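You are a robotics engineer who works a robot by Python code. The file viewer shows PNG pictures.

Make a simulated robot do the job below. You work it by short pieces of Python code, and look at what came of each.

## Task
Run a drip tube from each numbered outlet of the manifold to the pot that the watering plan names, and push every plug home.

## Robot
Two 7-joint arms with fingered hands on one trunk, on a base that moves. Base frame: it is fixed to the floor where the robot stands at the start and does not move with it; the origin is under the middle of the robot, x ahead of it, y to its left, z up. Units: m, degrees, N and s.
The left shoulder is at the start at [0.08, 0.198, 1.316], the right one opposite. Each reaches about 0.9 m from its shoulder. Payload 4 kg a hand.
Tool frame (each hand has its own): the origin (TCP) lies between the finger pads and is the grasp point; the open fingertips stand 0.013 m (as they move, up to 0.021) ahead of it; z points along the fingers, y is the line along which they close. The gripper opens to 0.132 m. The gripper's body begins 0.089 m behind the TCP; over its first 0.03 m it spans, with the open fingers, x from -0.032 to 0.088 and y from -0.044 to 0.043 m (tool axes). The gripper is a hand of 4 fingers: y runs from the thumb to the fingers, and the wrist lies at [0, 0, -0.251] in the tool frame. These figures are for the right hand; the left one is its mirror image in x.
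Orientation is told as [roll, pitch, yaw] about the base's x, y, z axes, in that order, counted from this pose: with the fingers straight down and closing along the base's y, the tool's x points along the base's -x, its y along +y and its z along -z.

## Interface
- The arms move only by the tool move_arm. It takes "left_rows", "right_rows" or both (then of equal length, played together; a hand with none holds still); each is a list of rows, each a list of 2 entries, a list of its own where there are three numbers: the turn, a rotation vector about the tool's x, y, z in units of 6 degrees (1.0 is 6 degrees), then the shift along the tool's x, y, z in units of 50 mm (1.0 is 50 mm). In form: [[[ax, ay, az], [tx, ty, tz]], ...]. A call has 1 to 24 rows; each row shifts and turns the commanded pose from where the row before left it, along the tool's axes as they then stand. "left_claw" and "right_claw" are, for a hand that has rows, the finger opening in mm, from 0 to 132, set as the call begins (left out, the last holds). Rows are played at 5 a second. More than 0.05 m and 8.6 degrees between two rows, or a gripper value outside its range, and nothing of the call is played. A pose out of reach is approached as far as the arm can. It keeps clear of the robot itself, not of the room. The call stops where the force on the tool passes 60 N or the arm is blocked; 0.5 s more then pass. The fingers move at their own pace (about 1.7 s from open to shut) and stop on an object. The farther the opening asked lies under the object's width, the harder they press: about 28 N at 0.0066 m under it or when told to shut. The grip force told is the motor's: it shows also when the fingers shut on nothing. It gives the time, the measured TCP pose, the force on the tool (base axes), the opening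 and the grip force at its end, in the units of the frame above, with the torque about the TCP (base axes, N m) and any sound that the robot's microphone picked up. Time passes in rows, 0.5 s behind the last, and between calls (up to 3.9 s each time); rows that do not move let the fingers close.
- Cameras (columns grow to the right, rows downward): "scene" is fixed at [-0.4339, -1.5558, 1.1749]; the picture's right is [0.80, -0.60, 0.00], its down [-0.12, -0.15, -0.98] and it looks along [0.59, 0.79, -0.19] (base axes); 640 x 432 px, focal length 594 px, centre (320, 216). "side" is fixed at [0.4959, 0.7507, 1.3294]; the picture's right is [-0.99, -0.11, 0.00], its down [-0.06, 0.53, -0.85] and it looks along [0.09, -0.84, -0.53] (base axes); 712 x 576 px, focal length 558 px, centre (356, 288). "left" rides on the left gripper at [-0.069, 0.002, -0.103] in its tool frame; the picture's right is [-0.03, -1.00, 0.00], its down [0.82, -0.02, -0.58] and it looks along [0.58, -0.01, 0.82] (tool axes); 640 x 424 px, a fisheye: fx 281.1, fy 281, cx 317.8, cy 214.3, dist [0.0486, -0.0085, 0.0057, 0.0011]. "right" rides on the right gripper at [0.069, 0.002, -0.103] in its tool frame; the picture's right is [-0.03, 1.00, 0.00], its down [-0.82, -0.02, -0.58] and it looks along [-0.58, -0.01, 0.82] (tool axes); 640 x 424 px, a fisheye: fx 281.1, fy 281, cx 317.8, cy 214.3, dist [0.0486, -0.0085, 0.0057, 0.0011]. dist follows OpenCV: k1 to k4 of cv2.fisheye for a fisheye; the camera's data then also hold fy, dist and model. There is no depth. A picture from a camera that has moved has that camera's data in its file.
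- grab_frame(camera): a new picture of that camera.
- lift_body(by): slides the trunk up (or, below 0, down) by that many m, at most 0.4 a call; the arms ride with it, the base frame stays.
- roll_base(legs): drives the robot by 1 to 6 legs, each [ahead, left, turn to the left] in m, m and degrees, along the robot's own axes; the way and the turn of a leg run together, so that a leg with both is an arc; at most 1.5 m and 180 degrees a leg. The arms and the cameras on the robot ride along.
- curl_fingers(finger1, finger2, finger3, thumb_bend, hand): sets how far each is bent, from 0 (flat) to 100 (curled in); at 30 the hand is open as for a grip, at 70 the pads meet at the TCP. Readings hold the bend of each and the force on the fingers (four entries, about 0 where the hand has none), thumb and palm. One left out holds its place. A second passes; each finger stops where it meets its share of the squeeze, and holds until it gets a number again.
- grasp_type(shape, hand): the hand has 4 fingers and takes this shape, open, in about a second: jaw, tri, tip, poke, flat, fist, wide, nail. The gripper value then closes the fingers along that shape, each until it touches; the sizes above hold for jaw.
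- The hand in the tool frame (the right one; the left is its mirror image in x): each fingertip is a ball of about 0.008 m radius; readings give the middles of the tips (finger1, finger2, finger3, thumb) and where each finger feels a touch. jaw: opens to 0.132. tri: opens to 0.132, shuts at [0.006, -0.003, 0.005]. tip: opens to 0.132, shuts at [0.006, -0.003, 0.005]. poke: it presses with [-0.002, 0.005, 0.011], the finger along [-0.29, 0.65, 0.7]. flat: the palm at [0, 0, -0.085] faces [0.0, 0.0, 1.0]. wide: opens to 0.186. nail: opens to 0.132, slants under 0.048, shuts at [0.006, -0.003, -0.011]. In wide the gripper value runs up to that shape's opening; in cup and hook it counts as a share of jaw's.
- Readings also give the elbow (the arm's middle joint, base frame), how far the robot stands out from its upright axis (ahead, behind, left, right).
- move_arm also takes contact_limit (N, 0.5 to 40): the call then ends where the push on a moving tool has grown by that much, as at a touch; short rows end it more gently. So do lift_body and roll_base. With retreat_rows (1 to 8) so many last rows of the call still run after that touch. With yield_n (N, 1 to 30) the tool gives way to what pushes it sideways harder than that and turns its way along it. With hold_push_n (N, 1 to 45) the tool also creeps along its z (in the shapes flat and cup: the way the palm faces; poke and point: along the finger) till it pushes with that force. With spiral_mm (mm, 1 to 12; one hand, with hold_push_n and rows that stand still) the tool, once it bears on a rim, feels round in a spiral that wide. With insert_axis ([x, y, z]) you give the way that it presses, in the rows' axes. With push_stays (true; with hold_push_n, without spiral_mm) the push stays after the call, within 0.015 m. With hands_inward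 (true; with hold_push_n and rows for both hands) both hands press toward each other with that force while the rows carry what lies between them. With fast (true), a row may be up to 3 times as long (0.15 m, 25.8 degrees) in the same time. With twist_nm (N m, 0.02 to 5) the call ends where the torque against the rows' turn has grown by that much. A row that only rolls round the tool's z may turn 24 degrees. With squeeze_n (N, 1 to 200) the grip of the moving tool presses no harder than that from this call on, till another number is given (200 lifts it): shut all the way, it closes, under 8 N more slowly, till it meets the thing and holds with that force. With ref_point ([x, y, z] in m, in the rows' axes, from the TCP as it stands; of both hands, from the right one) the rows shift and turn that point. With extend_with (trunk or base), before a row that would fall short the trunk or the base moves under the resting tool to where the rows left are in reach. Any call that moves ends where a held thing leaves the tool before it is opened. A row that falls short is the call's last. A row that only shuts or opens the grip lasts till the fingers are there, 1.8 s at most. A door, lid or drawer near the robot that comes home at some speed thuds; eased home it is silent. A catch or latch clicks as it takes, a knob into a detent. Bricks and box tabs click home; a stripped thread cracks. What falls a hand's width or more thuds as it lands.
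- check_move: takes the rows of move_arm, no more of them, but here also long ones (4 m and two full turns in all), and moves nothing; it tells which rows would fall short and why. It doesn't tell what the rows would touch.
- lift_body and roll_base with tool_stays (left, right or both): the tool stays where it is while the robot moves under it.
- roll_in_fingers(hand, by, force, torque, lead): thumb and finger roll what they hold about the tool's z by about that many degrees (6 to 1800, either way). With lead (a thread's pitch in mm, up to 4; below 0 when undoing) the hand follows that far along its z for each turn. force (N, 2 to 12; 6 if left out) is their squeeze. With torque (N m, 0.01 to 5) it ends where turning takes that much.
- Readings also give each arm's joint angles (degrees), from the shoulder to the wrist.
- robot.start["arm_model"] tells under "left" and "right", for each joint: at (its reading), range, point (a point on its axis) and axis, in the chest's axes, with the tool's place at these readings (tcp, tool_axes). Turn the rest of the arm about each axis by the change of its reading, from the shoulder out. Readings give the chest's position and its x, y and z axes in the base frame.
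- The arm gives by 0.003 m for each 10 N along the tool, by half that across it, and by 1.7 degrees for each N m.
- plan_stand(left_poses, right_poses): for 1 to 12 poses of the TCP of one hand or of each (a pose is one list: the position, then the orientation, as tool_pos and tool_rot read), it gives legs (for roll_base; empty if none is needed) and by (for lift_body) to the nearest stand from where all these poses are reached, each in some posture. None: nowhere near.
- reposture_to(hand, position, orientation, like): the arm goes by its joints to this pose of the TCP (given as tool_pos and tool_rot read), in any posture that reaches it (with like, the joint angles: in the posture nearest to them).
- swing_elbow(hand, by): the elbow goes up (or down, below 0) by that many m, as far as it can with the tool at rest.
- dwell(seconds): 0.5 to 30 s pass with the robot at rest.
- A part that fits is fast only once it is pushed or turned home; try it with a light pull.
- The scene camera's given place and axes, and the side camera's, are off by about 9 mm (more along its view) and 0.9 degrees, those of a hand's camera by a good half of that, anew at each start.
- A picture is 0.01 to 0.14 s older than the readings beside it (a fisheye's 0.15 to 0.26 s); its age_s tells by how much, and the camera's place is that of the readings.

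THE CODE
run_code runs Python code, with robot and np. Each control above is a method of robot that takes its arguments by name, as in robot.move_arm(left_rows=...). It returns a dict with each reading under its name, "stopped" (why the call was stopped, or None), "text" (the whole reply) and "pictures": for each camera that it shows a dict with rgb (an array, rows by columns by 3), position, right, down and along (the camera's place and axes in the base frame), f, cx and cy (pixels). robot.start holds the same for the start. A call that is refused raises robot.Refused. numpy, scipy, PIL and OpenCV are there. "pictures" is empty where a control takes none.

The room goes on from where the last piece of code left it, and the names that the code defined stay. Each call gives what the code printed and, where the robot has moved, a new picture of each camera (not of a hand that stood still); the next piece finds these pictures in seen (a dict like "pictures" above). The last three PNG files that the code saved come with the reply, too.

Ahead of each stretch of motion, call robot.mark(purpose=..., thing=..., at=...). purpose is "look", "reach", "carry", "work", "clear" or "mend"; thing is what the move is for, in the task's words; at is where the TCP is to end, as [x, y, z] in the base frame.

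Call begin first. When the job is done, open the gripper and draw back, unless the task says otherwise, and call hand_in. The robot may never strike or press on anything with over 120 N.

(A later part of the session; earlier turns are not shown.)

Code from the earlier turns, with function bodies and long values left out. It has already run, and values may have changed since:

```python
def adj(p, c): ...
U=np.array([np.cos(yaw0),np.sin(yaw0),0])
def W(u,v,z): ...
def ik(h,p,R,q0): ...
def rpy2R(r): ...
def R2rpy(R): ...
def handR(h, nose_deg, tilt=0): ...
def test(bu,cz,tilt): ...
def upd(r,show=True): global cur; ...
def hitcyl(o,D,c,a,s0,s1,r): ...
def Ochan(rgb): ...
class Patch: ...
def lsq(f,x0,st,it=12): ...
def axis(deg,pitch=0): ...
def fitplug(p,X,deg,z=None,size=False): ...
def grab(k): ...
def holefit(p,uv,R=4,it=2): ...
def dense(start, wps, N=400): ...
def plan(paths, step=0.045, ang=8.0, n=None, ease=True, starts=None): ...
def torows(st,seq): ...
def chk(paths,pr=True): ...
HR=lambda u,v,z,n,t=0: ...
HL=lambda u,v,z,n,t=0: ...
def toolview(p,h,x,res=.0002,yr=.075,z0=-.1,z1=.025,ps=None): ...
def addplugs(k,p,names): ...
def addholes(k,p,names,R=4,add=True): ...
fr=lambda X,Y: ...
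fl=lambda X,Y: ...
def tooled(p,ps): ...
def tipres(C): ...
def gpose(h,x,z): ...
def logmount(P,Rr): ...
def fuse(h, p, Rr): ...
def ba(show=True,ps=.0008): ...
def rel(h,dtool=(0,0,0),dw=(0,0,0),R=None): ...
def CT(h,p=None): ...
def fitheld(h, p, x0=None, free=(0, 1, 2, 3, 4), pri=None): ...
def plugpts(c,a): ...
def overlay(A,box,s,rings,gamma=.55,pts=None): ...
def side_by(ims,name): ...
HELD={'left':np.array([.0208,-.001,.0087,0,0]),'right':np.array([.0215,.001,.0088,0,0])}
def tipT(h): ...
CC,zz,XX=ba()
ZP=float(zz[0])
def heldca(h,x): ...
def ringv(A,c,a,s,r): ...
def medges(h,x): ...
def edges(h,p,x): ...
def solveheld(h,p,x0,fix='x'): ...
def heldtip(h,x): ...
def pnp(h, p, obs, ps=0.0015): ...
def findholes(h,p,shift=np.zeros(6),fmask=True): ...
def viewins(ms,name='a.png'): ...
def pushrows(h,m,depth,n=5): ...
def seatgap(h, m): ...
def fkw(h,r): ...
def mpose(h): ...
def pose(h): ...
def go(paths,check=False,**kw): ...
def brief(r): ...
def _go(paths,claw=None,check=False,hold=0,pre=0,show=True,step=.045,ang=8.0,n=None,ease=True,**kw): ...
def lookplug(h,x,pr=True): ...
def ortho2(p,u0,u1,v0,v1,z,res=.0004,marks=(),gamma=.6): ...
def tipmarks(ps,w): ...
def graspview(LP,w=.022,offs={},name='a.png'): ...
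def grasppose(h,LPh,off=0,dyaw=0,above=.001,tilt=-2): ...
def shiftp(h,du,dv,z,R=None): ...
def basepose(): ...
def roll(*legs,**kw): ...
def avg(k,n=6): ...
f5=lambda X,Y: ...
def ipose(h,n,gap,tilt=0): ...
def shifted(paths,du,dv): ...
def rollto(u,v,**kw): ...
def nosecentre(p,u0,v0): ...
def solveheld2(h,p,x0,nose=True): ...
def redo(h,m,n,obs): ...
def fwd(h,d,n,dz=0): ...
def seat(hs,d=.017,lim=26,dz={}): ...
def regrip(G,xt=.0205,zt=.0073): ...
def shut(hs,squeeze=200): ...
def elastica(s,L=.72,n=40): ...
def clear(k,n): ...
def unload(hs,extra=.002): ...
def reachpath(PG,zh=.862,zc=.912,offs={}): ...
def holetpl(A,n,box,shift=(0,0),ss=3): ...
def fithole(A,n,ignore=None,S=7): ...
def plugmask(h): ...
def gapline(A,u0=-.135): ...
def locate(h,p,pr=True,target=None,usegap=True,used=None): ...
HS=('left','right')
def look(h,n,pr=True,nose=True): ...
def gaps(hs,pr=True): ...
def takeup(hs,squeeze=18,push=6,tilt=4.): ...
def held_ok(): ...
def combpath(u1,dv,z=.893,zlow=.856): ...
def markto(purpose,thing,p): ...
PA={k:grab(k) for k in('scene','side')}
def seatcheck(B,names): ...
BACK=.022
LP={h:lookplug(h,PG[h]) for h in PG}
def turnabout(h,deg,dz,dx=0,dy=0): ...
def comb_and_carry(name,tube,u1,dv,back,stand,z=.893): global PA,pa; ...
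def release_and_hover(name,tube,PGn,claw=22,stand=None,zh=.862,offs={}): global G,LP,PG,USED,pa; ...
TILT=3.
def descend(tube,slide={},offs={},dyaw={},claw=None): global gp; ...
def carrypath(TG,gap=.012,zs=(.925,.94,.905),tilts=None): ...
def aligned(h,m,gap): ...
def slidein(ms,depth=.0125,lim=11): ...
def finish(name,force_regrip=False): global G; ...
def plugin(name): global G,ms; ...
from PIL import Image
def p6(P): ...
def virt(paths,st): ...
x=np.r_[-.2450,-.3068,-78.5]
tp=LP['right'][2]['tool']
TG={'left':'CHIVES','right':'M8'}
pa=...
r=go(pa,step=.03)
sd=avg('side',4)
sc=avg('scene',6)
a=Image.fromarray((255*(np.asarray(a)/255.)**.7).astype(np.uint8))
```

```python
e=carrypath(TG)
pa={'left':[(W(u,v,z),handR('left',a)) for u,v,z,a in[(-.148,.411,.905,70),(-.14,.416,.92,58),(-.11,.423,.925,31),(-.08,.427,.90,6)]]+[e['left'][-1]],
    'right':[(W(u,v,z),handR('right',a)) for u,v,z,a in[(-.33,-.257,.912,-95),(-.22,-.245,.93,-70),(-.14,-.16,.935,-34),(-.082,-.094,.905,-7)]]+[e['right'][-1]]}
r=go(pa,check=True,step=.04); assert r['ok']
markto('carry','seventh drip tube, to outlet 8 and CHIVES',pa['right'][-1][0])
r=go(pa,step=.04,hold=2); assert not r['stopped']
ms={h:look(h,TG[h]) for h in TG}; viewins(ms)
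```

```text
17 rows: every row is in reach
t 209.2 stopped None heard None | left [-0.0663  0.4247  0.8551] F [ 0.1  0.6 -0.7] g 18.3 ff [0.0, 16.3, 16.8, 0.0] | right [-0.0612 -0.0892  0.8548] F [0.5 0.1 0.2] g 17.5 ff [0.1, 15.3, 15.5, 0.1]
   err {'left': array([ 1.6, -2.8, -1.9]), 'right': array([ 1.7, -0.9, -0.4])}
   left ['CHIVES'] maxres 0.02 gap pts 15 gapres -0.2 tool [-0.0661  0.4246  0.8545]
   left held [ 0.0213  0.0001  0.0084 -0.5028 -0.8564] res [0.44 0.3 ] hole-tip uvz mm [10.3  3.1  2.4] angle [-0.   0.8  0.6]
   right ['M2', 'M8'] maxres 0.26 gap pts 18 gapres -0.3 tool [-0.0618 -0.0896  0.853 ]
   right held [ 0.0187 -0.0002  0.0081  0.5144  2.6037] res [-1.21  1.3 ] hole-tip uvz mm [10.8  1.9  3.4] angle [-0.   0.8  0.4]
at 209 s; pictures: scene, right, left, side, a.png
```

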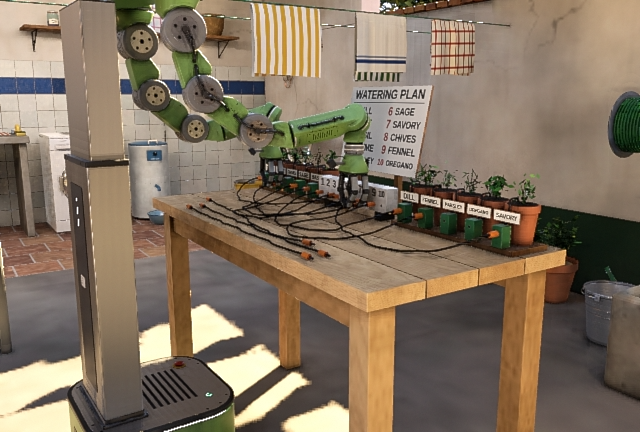

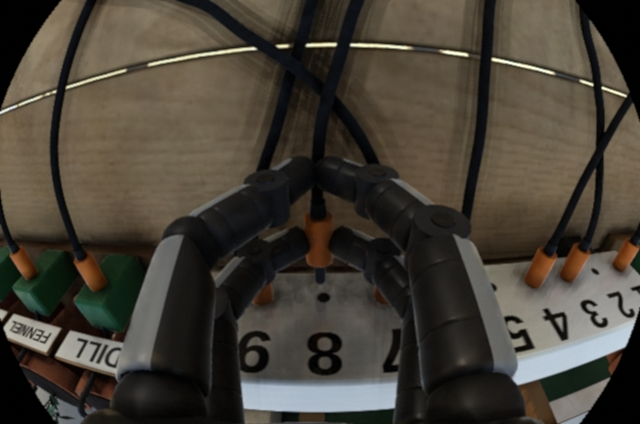

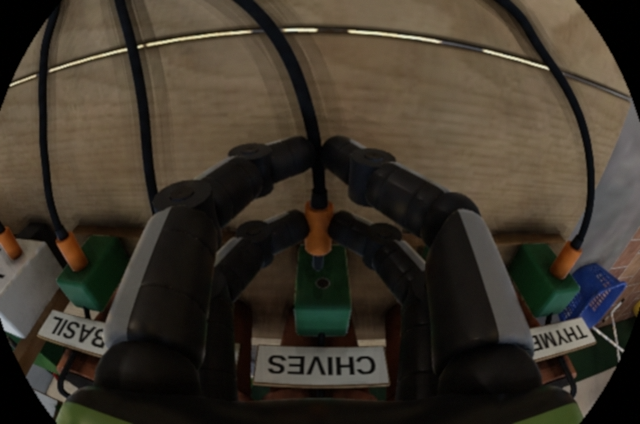

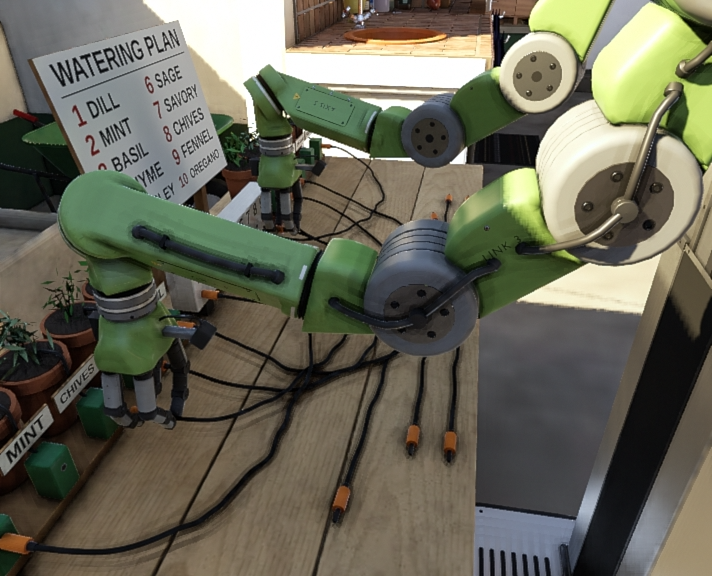

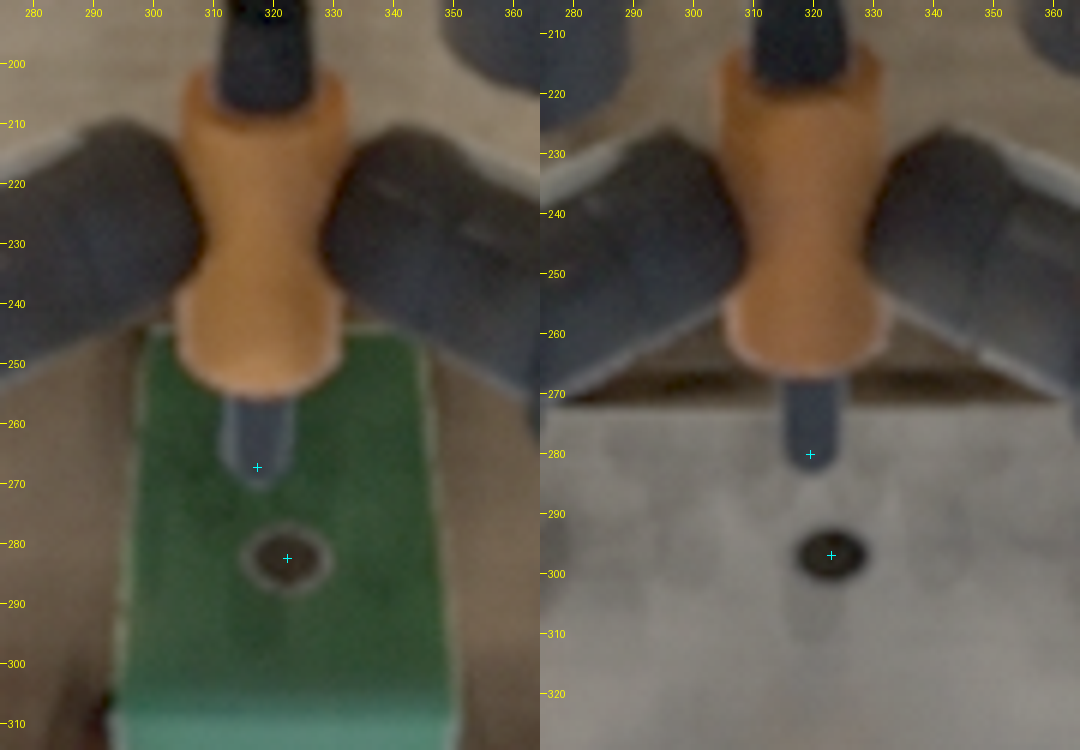

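```python
plugin('outlet 8 and the CHIVES socket')
```

```text
left ['CHIVES'] maxres 0.02 gap pts 15 gapres -0.2 tool [-0.0662  0.4246  0.8545]
   left held [ 0.0213  0.0001  0.0085 -0.4879 -1.0181] res [0.31 0.1 ] hole-tip uvz mm [10.3  3.   2.5] angle [-0.   1.   0.6]
   right ['M2', 'M8'] maxres 0.25 gap pts 18 gapres -0.2 tool [-0.0618 -0.0896  0.853 ]
   right held [ 0.0187 -0.0002  0.008   0.522   2.54  ] res [-1.22  1.2 ] hole-tip uvz mm [10.8  1.9  3.3] angle [-0.   0.7  0.5]
t 210.0 stopped None heard None | left [-0.0624  0.4283  0.8573] F [ 0.6 -0.3 -0.8] g 17.6 ff [0.0, 16.2, 16.7, 0.0] | right [-0.0567 -0.0869  0.8564] F [ 0.4  0.  -1.1] g 17.6 ff [0.0, 15.2, 15.3, 0.0]
   err {'left': array([-0.3, -2.3, -2.2]), 'right': array([-0.1, -0.4, -2.1])}
   left ['CHIVES'] maxres 0.01 gap pts 10 gapres -0.1 tool [-0.0616  0.4276  0.8571]
   left held [ 0.0213  0.0001  0.0085 -0.3741 -0.6036] res [0.57 0.  ] hole-tip uvz mm [ 5.7  0.2 -0.2] angle [-0.   0.6  0.5]
   right ['M2', 'M8'] maxres 0.22 gap pts 13 gapres -0.8 tool [-0.0566 -0.0878  0.8556]
   right held [ 0.0187 -0.0002  0.0081  0.4992  3.2201] res [0.8 0.9] hole-tip uvz mm [5.7 0.1 0.5] angle [-0.   1.4  0.5]
t 211.9 stopped stopped in row 5 (right hand): the force on the tool changed by as much as was asked; the commanded pose now lies on the row's line, as far along as the tool got heard None | left [-0.0446  0.4278  0.8576] F [-3.   0.4  0.3] g 17.6 ff [0.1, 16.0, 17.3, 0.0] | right [-0.0405 -0.0858  0.8545] F [-1.4 -0.   3. ] g 18.1 ff [0.0, 15.5, 17.2, 0.0]
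   left [] gap mm [4.1 4.8] plug [0.0221 0.0003 0.0098 0.2735 0.1162]
   right ['M2'] gap mm [8.9 8.3] plug [ 0.0162 -0.0011  0.0057  0.17    2.0264]
t 213.4 stopped None heard snap, snap | left [-0.0374  0.4286  0.8573] F [-12.5   0.   -0.8] g 17.8 ff [0.1, 16.1, 17.3, 0.0] | right [-0.0312 -0.0868  0.8551] F [-21.7  -0.4   6.9] g 18.5 ff [0.0, 18.9, 20.5, 0.0]
   left [] gap mm [-0.8 -0.2] plug [0.0206 0.0003 0.0092 0.2568 0.4134]
   right ['M2'] gap mm [-0.3  0.5] plug [ 0.0156 -0.0012  0.0067  0.1593  2.1117]
at 213 s; pictures: scene, right, left, side, a.png, b.png, c.png
```

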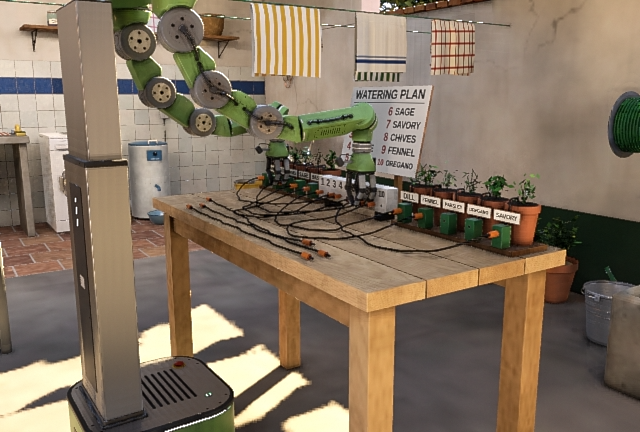

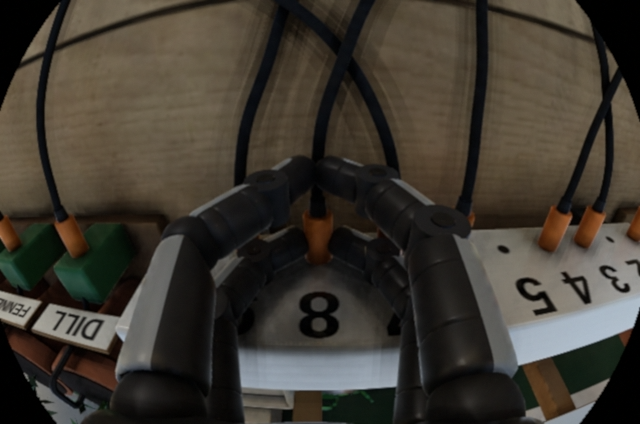

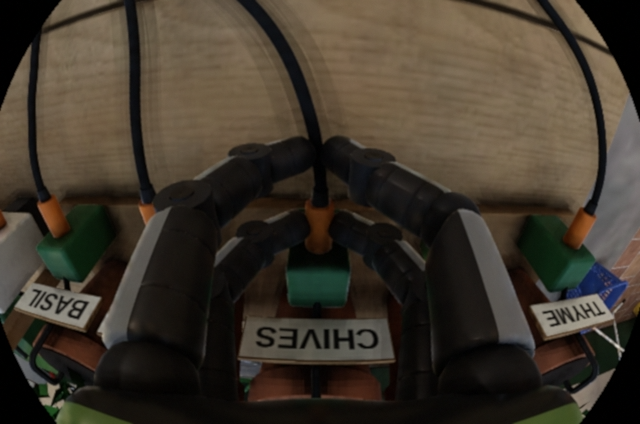

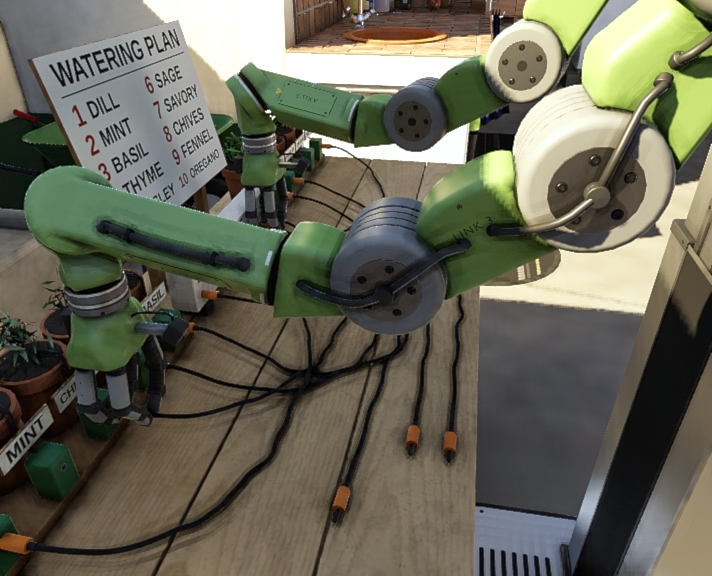

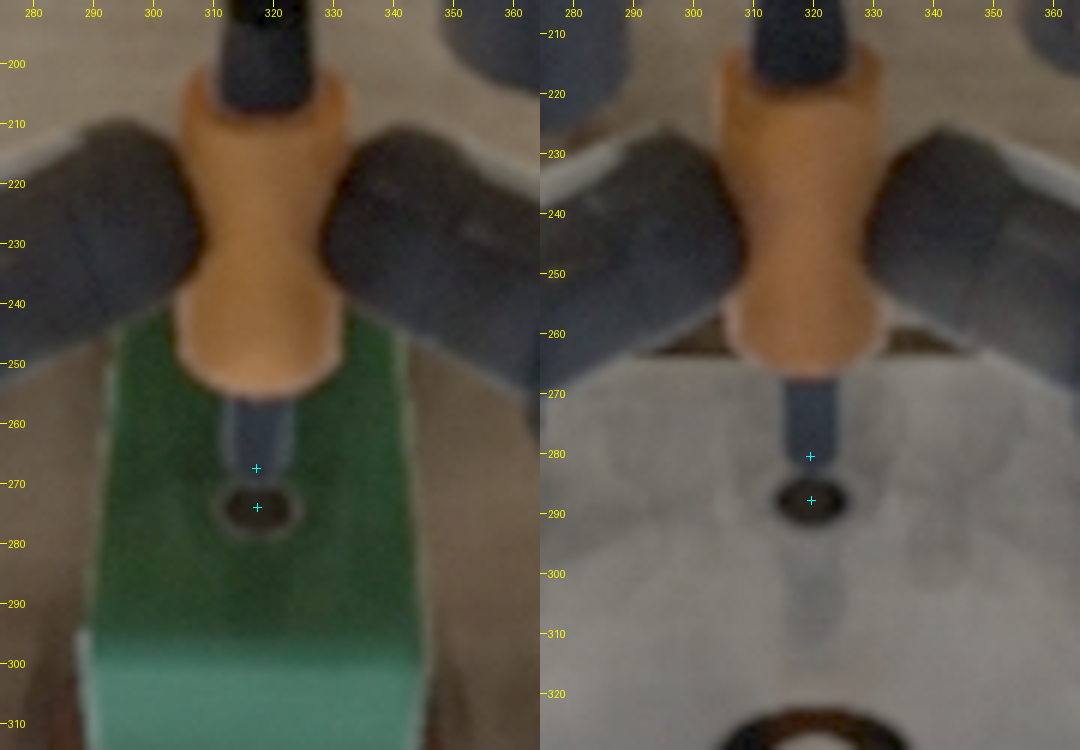

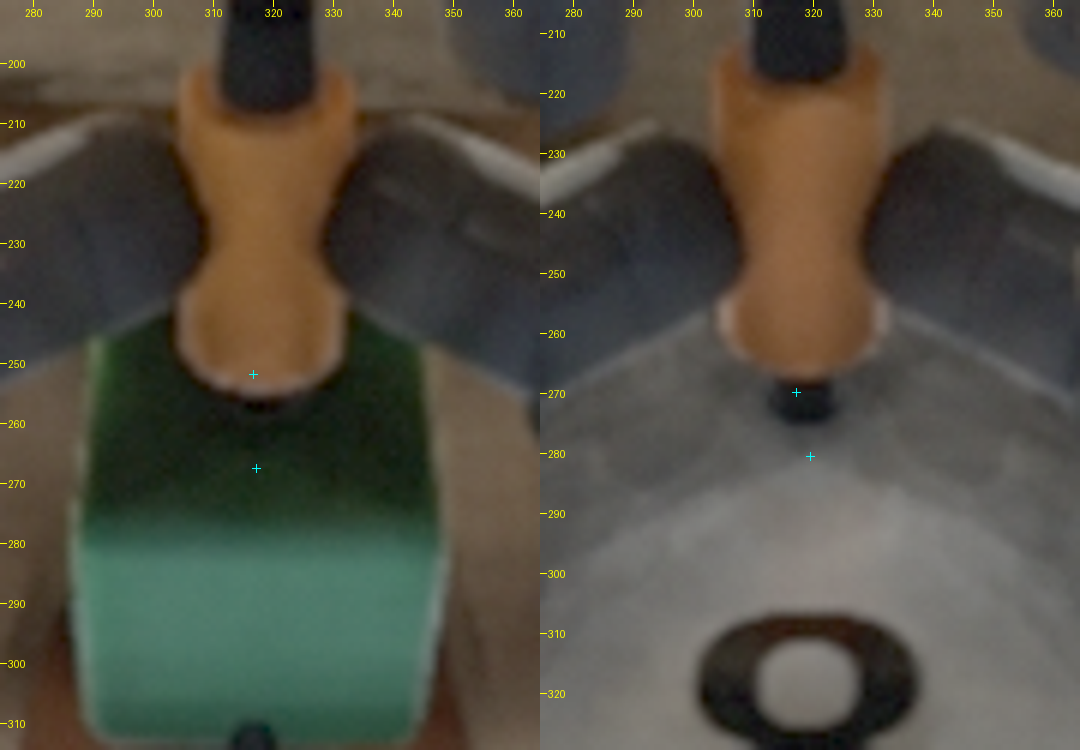

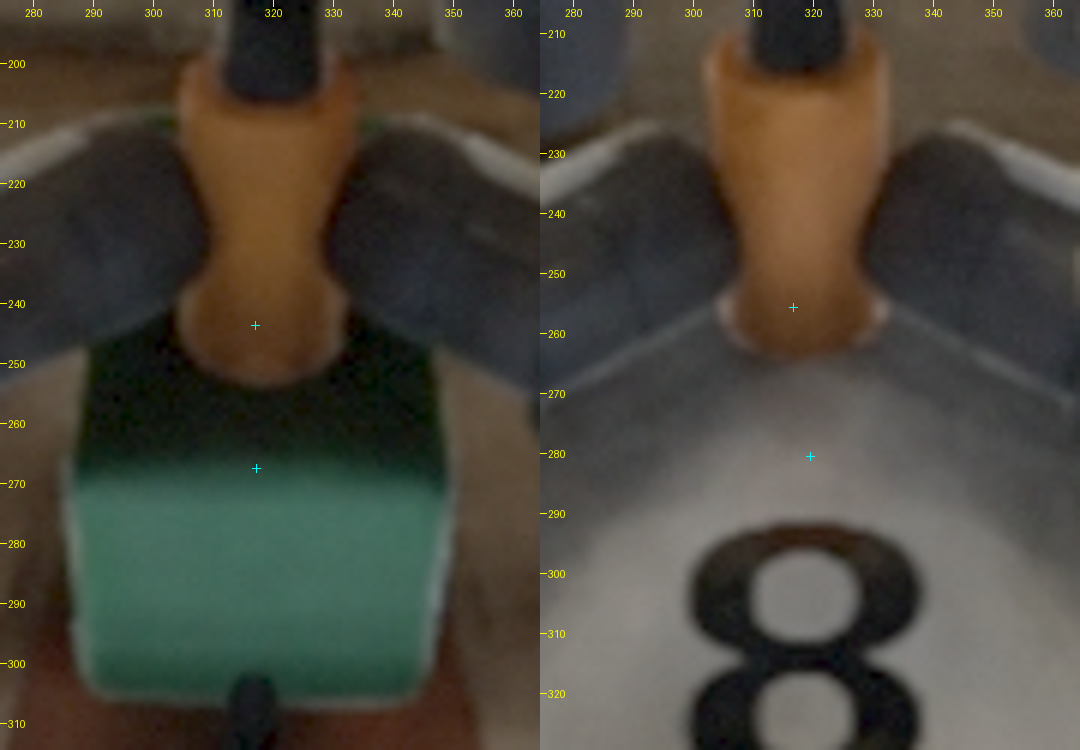

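```python
release_and_hover('outlet 8 and the CHIVES socket','eighth drip tube',{'left':np.r_[-.300,.467,88],'right':np.r_[-.338,-.284,-84]},claw=18,stand=(-.775,.10))
sd=avg('side',4); ortho2(sd,-.45,.03,-.66,.66,.805,.0009).save('b.png')
graspview(LP,w=.018)
```

```text
t 215.0 stopped None heard None | left [-0.0386  0.429   0.8572] F [ 6.2 -1.9 -2.6] g 18.0 ff [0.0, 16.1, 15.2, 0.1] | right [-0.0329 -0.0865  0.8566] F [5.2 0.2 0.3] g 17.8 ff [0.0, 16.1, 16.6, 0.1]
   left [] gap mm [-1.7 -0.8] plug [ 0.0223  0.0015  0.0102  0.1347 -0.0827]
   right ['M2'] gap mm [-0.4 -0. ] plug [ 0.0174 -0.0007  0.0075 -0.0609  2.0346]
t 217.8 stopped None heard None | left [-0.0777  0.4292  0.9148] F [0.5 0.3 0.6] g 0.1 ff [0.0, 0.0, 0.0, 0.1] | right [-0.0719 -0.0875  0.9137] F [-0.5 -0.2  0. ] g 0.1 ff [0.0, 0.0, 0.1, 0.1]
   err {'left': array([-4.1,  0.2,  2.8]), 'right': array([-4. , -1. ,  1.7])}
t 220.0 stopped None heard None | left [-0.2395  0.3057  0.9153] F [ 0.3 -0.8  0.3] g 0.1 ff [0.0, 0.0, 0.0, 0.1] | right [-0.2306 -0.2116  0.9132] F [ 0.8 -0.5 -1.4] g 0.1 ff [0.0, 0.0, 0.0, 0.0]
   base (array([-0.7756,  0.1021]), np.float64(1.3557241358213048))
13 rows: every row is in reach
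t 223.9 stopped None heard None | left [-0.299   0.4453  0.8601] F [ 0.7 -0.6  0.6] g 0.0 ff [0.0, 0.1, 0.0, 0.0] | right [-0.3376 -0.2603  0.8607] F [0.3 0.4 0.5] g 0.0 ff [0.0, 0.0, 0.1, 0.1]
   err {'left': array([ 1.8,  0.3, -1.9]), 'right': array([ 2.7,  1.9, -1.3])}
   left plug [-0.2994  0.4682 87.4301] 0.028 in tool [ 0.0225 -0.0007  0.0544] tool z 0.8607
   right plug [ -0.3382  -0.2835 -79.1796] 0.031 in tool [-0.0235 -0.0035  0.0546] tool z 0.8609
at 224 s; pictures: scene, right, left, side, b.png, a.png
```

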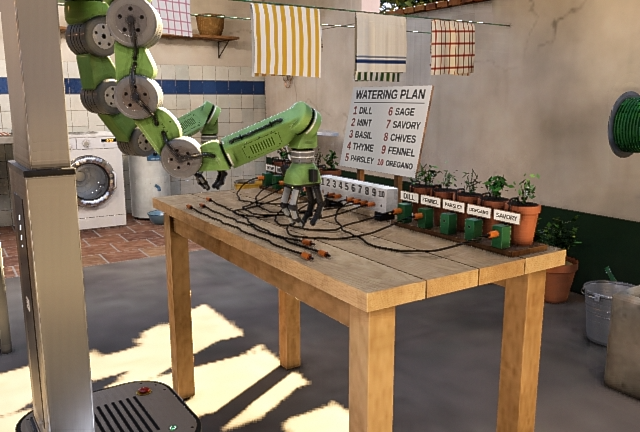

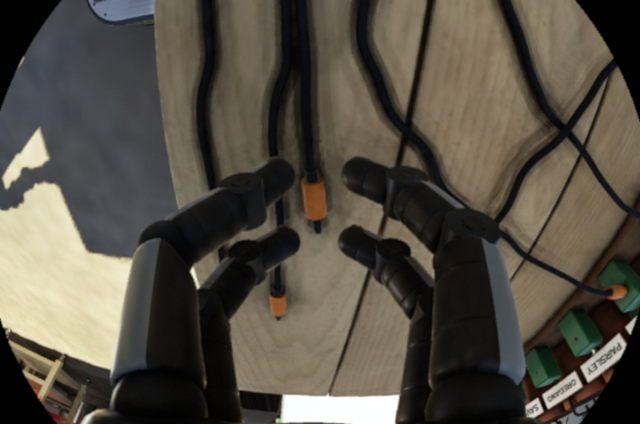

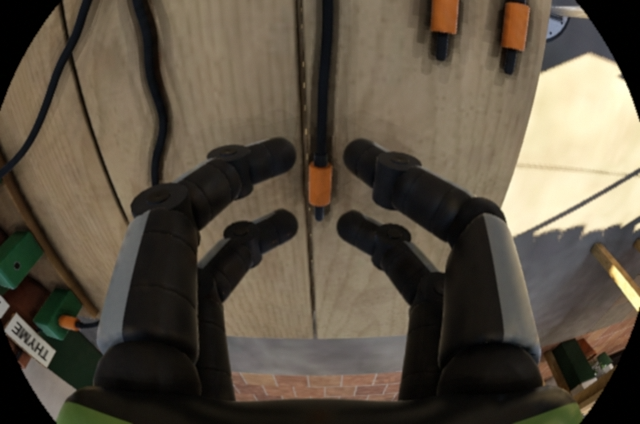

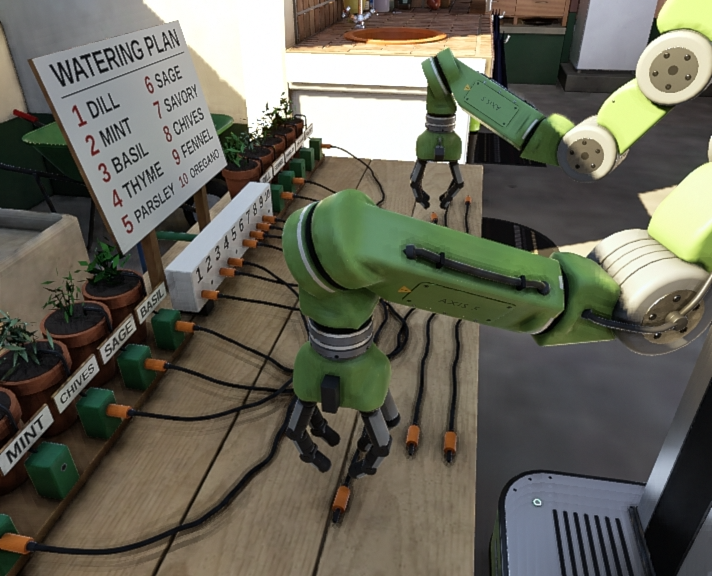

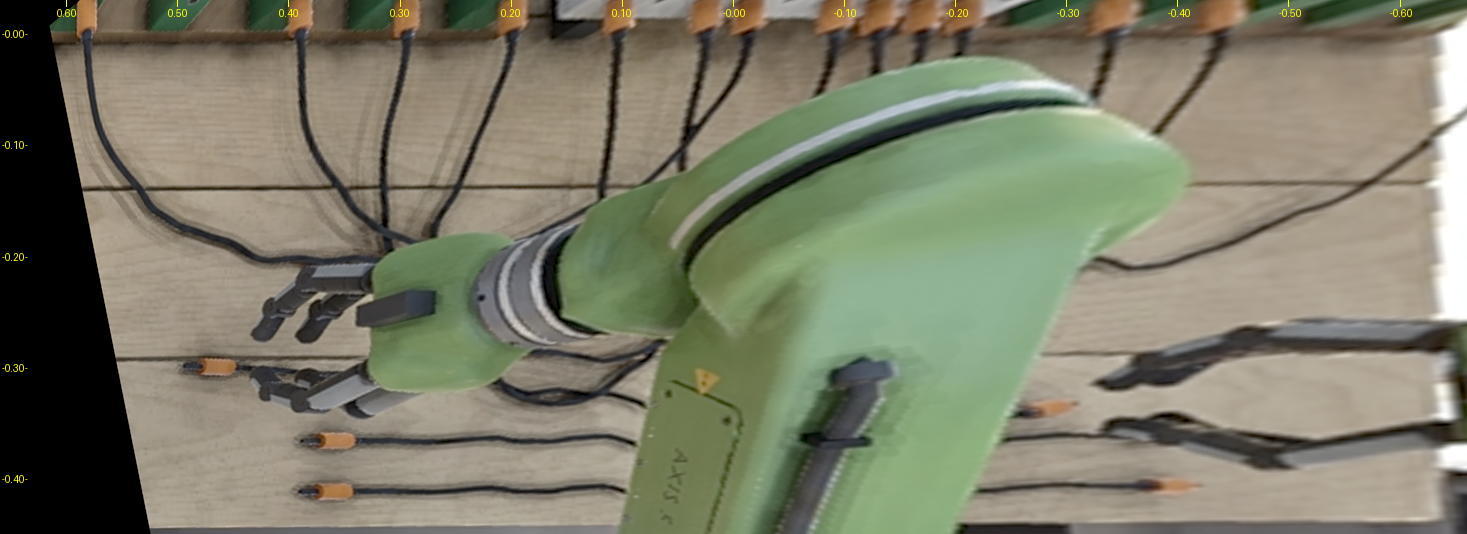

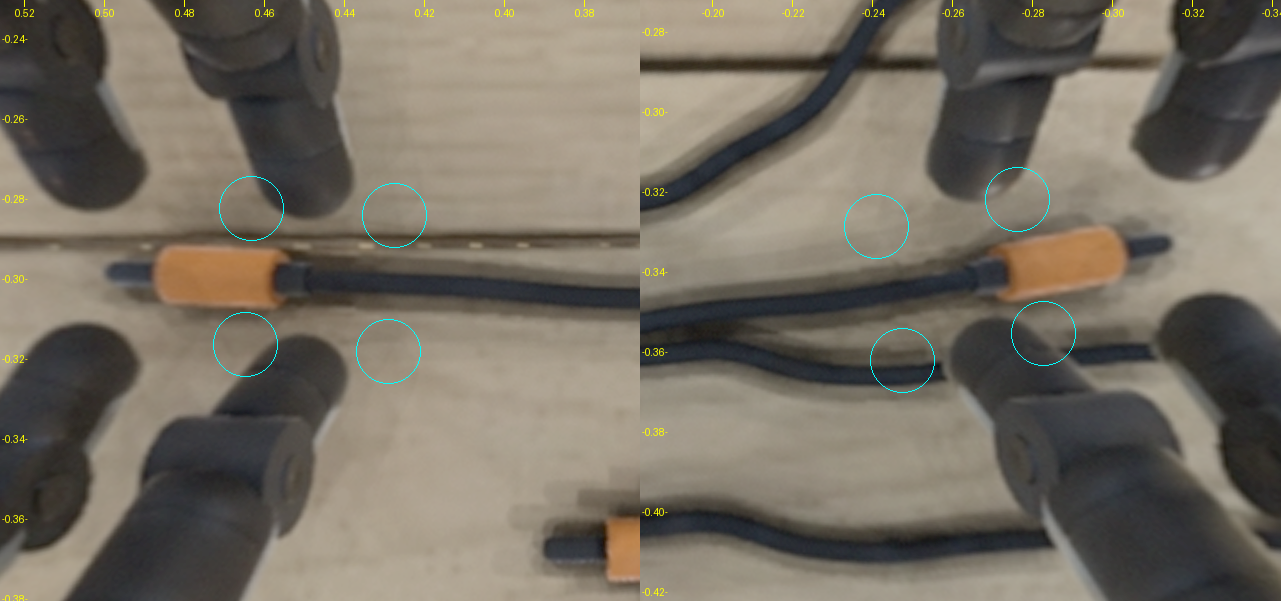

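```python
TG={'left':'MINT','right':'M2'}
r=descend('eighth drip tube',offs={'right':.0022*U},dyaw={'right':-7},claw={'left':22})
for h in HS:
    p=grab(h); print(h,solveheld(h,p,[BACK,0,.0085,0,TILT],fix='z'))
```

```text
t 225.1 stopped None heard None | left [-0.2972  0.4456  0.8154] F [ 0.2 -0.2  1. ] g 0.0 ff [0.0, 0.2, 0.3, 0.0] | right [-0.3385 -0.2626  0.8173] F [-0.4  0.2 -1.8] g 0.1 ff [0.0, 0.0, 0.0, 0.0]
   err {'left': array([ 4.4, -0.4, -3.1]), 'right': array([ 2.1,  1.9, -0.9])}
left (array([ 0.0186, -0.0008,  0.0085, -0.6312,  3.    ]), array([-0.84,  1.05,  0.01, -0.01,  2.55]))
right (array([ 0.0185, -0.0012,  0.0085,  4.6991,  3.    ]), array([-0.82,  1.04, -0.06,  0.07,  2.67]))
at 225 s; pictures: scene, right, left, side
```

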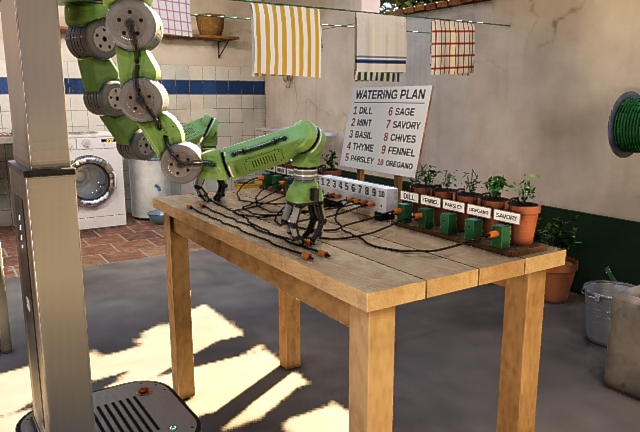

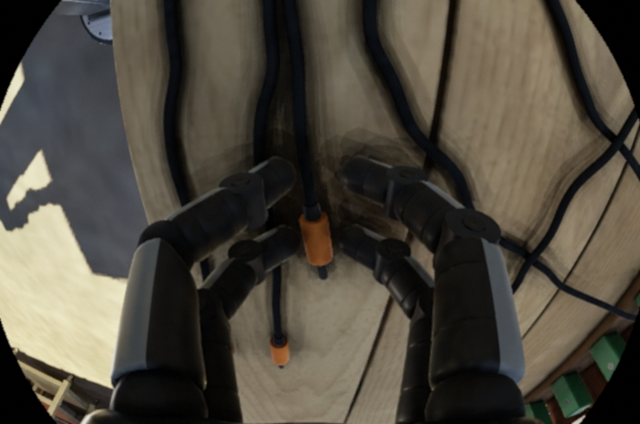

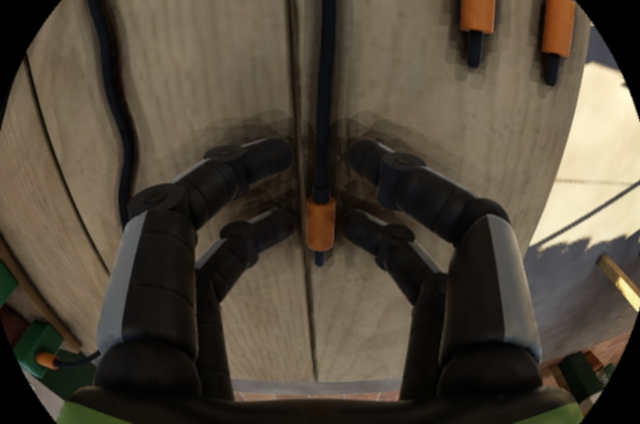

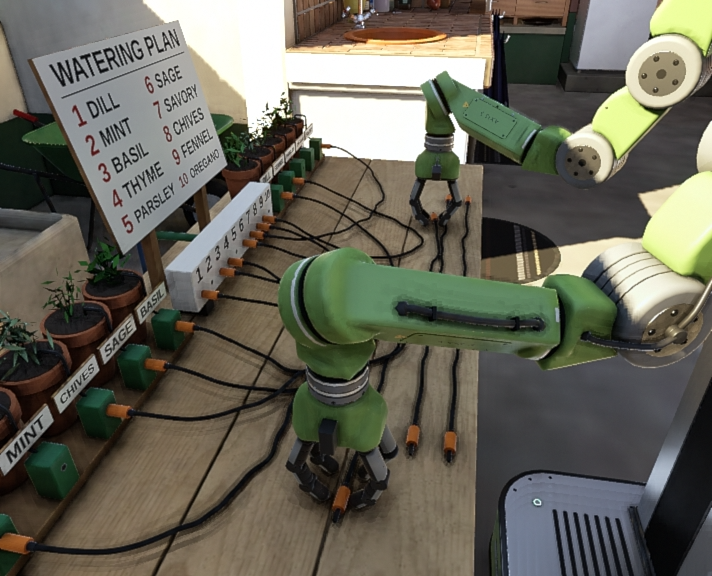

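```python
takeup(HS,tilt=TILT)
assert all(.017<HELD[h][0]<.0265 for h in HS)
comb_and_carry('outlet 2 and MINT','eighth drip tube',-.392,0,0,(-.63,.225))
ortho2(adj(PA['side'],CC['side']),-.45,.03,-.66,.66,.805,.0009).save('b.png')
ms={h:look(h,TG[h]) for h in TG}; viewins(ms)
```

```text
t 225.9 stopped None heard None | left [-0.2977  0.4455  0.8152] F [ 0.5 -0.7  6.5] g 0.0 ff [0.0, 3.8, 2.8, 0.0] | right [-0.3386 -0.2632  0.8143] F [-1.3  0.7  6.5] g 0.0 ff [0.1, 2.5, 4.3, 0.0]
   left open [ 0.0214 -0.0017  0.0085 -0.7213  3.    ] [-0.28  0.36  0.   -0.    1.49]
   right open [ 0.0206 -0.0015  0.0085  4.5266  3.    ] [-0.37  0.47 -0.03  0.03  1.76]
t 228.0 stopped None heard None | left [-0.2989  0.4462  0.8146] F [0.5 0.1 4.7] g 18.0 ff [1.3, 16.0, 16.4, 0.0] | right [-0.3372 -0.2629  0.8142] F [0.  0.  5.8] g 18.3 ff [0.3, 16.1, 15.6, 0.0]
   left shut [0.0214 0.0001 0.0081 0.7238 4.9696] [0.   0.   0.   0.   0.23] [[-0.0137, 0.0068, 0.015], [0.0191, 0.0075, 0.0037], [0.0194, -0.0064, 0.0047], None]
   right shut [ 0.0206 -0.0002  0.0077 -0.8904  1.5551] [ 0.   -0.    0.    0.   -0.27] [None, [-0.0191, 0.0068, 0.0062], [-0.0186, -0.0069, 0.0044], [0.0133, -0.0083, 0.0146]]
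   span 0.7102 0.7092
5 rows: every row is in reach
t 229.9 stopped None heard None | left [-0.3922  0.447   0.8917] F [ 0.7 -0.4  0.2] g 18.2 ff [0.0, 15.7, 15.4, 0.0] | right [-0.3916 -0.2608  0.8921] F [ 0.1  0.5 -0.1] g 18.5 ff [0.0, 14.8, 14.9, 0.0]
   err {'left': array([-0.2,  0.7, -1.3]), 'right': array([ 0.4,  2.1, -0.9])}
   left held [ 0.0214  0.0004  0.0083 -0.2565  6.1651]
   right held [ 0.0206 -0.0005  0.0085 -0.7662  0.8372]
t 232.2 stopped None heard None | left [-0.247   0.5661  0.8894] F [-0.1 -0.8  0.3] g 18.1 ff [0.1, 15.8, 15.4, 0.1] | right [-0.2491 -0.1403  0.8917] F [ 0.3 -0.1  0. ] g 17.2 ff [0.1, 14.8, 14.8, 0.1]
   base (array([-0.6315,  0.222 ]), np.float64(1.6557241358213046))
   left held [ 0.0214  0.0005  0.0084 -0.1677  6.2838]
   right held [ 0.0206 -0.0005  0.0085 -1.2389  1.4191]
14 rows: every row is in reach
t 235.9 stopped None heard None | left [-0.0687  0.5162  0.8573] F [-0.6 -0.4  0.3] g 18.0 ff [0.1, 14.3, 15.0, 0.1] | right [-0.0658  0.1291  0.8554] F [ 0.8  0.1 -0.5] g 17.9 ff [0.0, 14.5, 14.7, 0.1]
   err {'left': array([-0.9, -0.2,  1.4]), 'right': array([ 0.1, -0.1, -0.4])}
   left ['MINT'] maxres 0.01 gap pts 17 gapres 0.1 tool [-0.0695  0.516   0.8569]
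   left held [ 0.0214  0.0006  0.0092 -0.1747  5.3955] res [ 1.97 -0.1 ] hole-tip uvz mm [13.7  0.7  0.2] angle [-0.  -2.5 -0. ]
   right ['M10', 'M2'] maxres 0.12 gap pts 14 gapres 0.3 tool [-0.0676  0.1277  0.8553]
   right held [ 0.0206 -0.0005  0.0088 -0.7501  1.6624] res [0.18 0.5 ] hole-tip uvz mm [13.7  1.3  0.6] angle [-0.   1.8 -0.7]
at 236 s; pictures: scene, right, left, side, b.png, a.png
```

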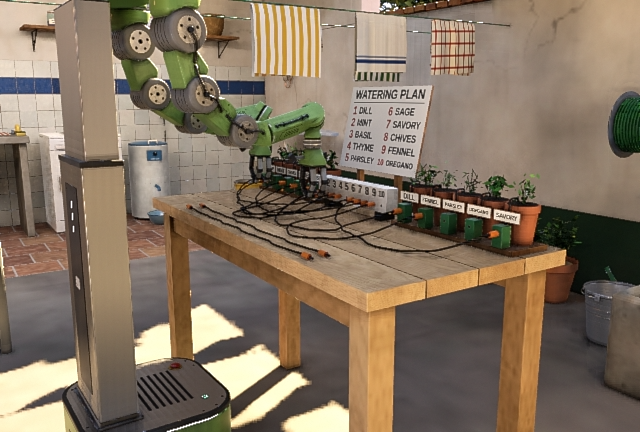

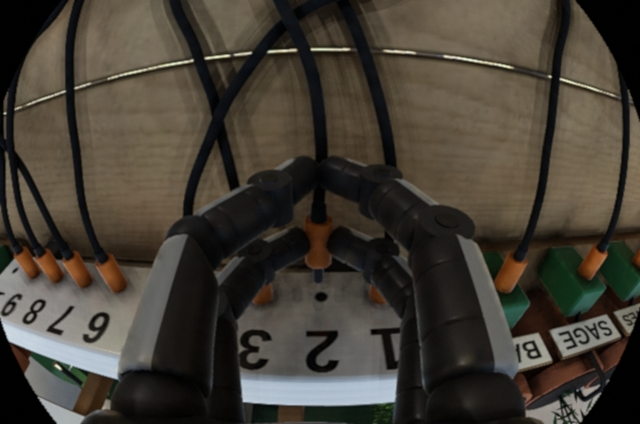

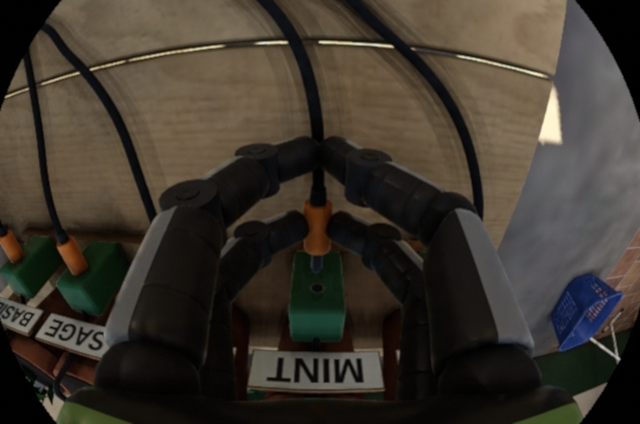

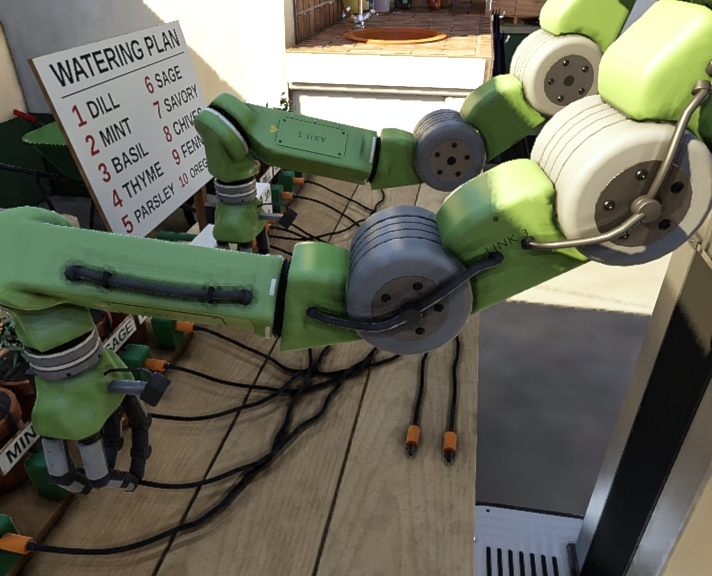

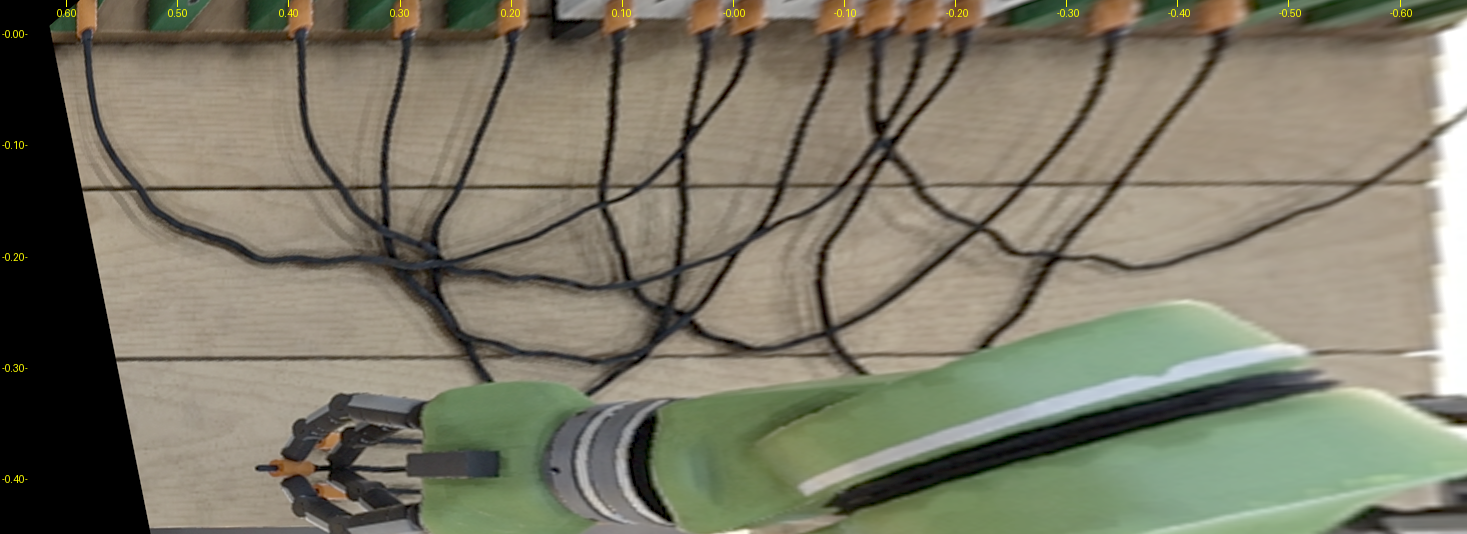

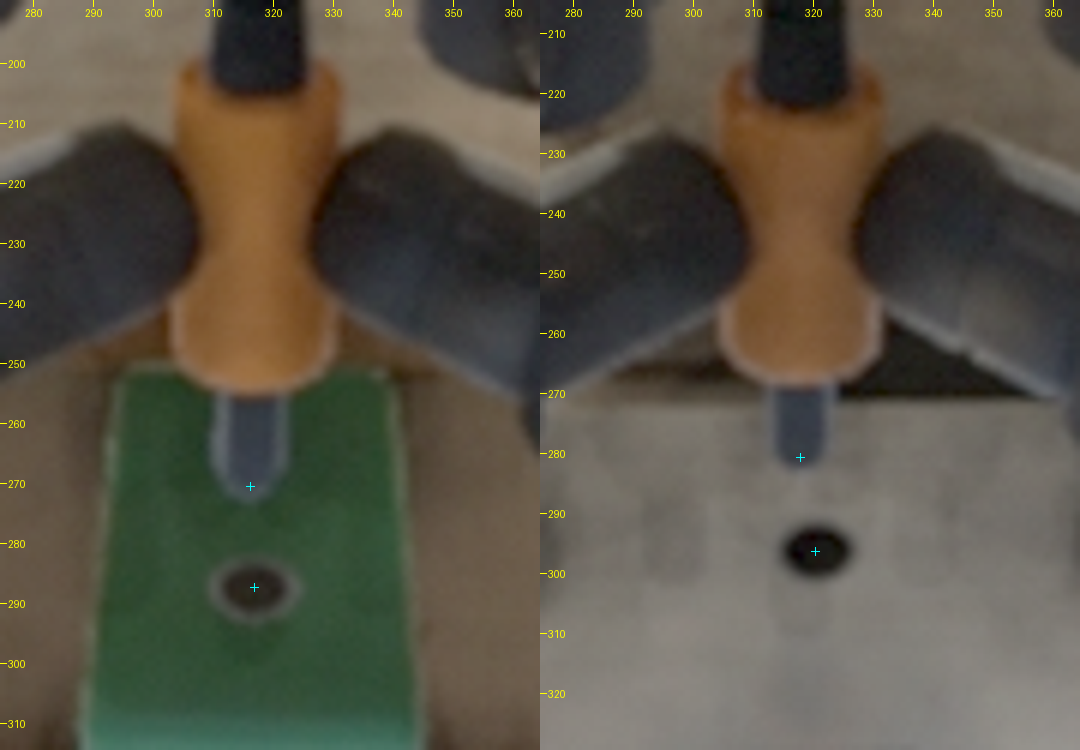

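```python
plugin('outlet 2 and the MINT socket')
```

```text
left ['MINT'] maxres 0.01 gap pts 17 gapres 0.1 tool [-0.0695  0.516   0.8568]
   left held [ 0.0214  0.0006  0.0092 -0.1579  5.2991] res [ 1.87 -0.2 ] hole-tip uvz mm [13.7  0.7  0.3] angle [-0.  -2.4 -0. ]
   right ['M10', 'M2'] maxres 0.12 gap pts 14 gapres 0.3 tool [-0.0676  0.1277  0.8553]
   right held [ 0.0206 -0.0005  0.0088 -0.7741  1.7618] res [0.32 0.4 ] hole-tip uvz mm [13.6  1.3  0.5] angle [-0.   1.9 -0.7]
t 237.0 stopped None heard None | left [-0.0606  0.5177  0.8571] F [-0.1 -0.  -0.8] g 18.3 ff [0.0, 14.3, 14.8, 0.0] | right [-0.0567  0.1302  0.8563] F [0.4 0.9 0.5] g 18.2 ff [0.0, 14.7, 14.8, 0.1]
   err {'left': array([-2. ,  0.6,  0.9]), 'right': array([ 0. , -0.4, -0. ])}
   left ['MINT'] maxres 0.02 gap pts 15 gapres -0.3 tool [-0.0596  0.5171  0.8564]
   left held [ 0.0214  0.0006  0.0092 -0.0487  4.3775] res [1.55 0.  ] hole-tip uvz mm [ 3.8 -0.6  1.1] angle [ 0.  -1.6  0. ]
   right ['M2'] maxres 0.02 gap pts 15 gapres -0.2 tool [-0.0567  0.1289  0.8552]
   right held [ 0.0206 -0.0005  0.0088 -0.6311  1.8649] res [-5.62  0.3 ] hole-tip uvz mm [2.8 0.2 0.5] angle [-0.   2.1 -0.6]
t 238.5 stopped None heard None | left [-0.0446  0.5175  0.8567] F [-4.5 -1.2  0.1] g 17.8 ff [0.1, 14.9, 15.0, 0.1] | right [-0.0417  0.1305  0.8585] F [-3.  -0.7 -0.9] g 18.2 ff [0.1, 14.2, 14.7, 0.0]
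   left [] gap mm [6.8 7.1] plug [ 0.0202  0.0018  0.0082 -0.0587  3.1559]
   right [] gap mm [3.7 3.6] plug [ 0.0218 -0.0021  0.0107 -0.0335  0.1556]
t 239.8 stopped None heard snap, snap | left [-0.0375  0.5182  0.8578] F [-22.3  -1.9   4.3] g 18.3 ff [0.1, 17.1, 15.6, 0.1] | right [-0.0362  0.1295  0.8579] F [-14.1   0.7  -0.4] g 17.3 ff [0.0, 14.9, 14.9, 0.0]
   left [] gap mm [-1.3 -0.7] plug [0.02   0.0026 0.009  0.1019 3.4662]
   right [] gap mm [-1.2 -0.4] plug [ 0.0196 -0.0014  0.0094 -0.0481  0.3662]
at 240 s; pictures: scene, right, left, side, a.png, b.png, c.png
```

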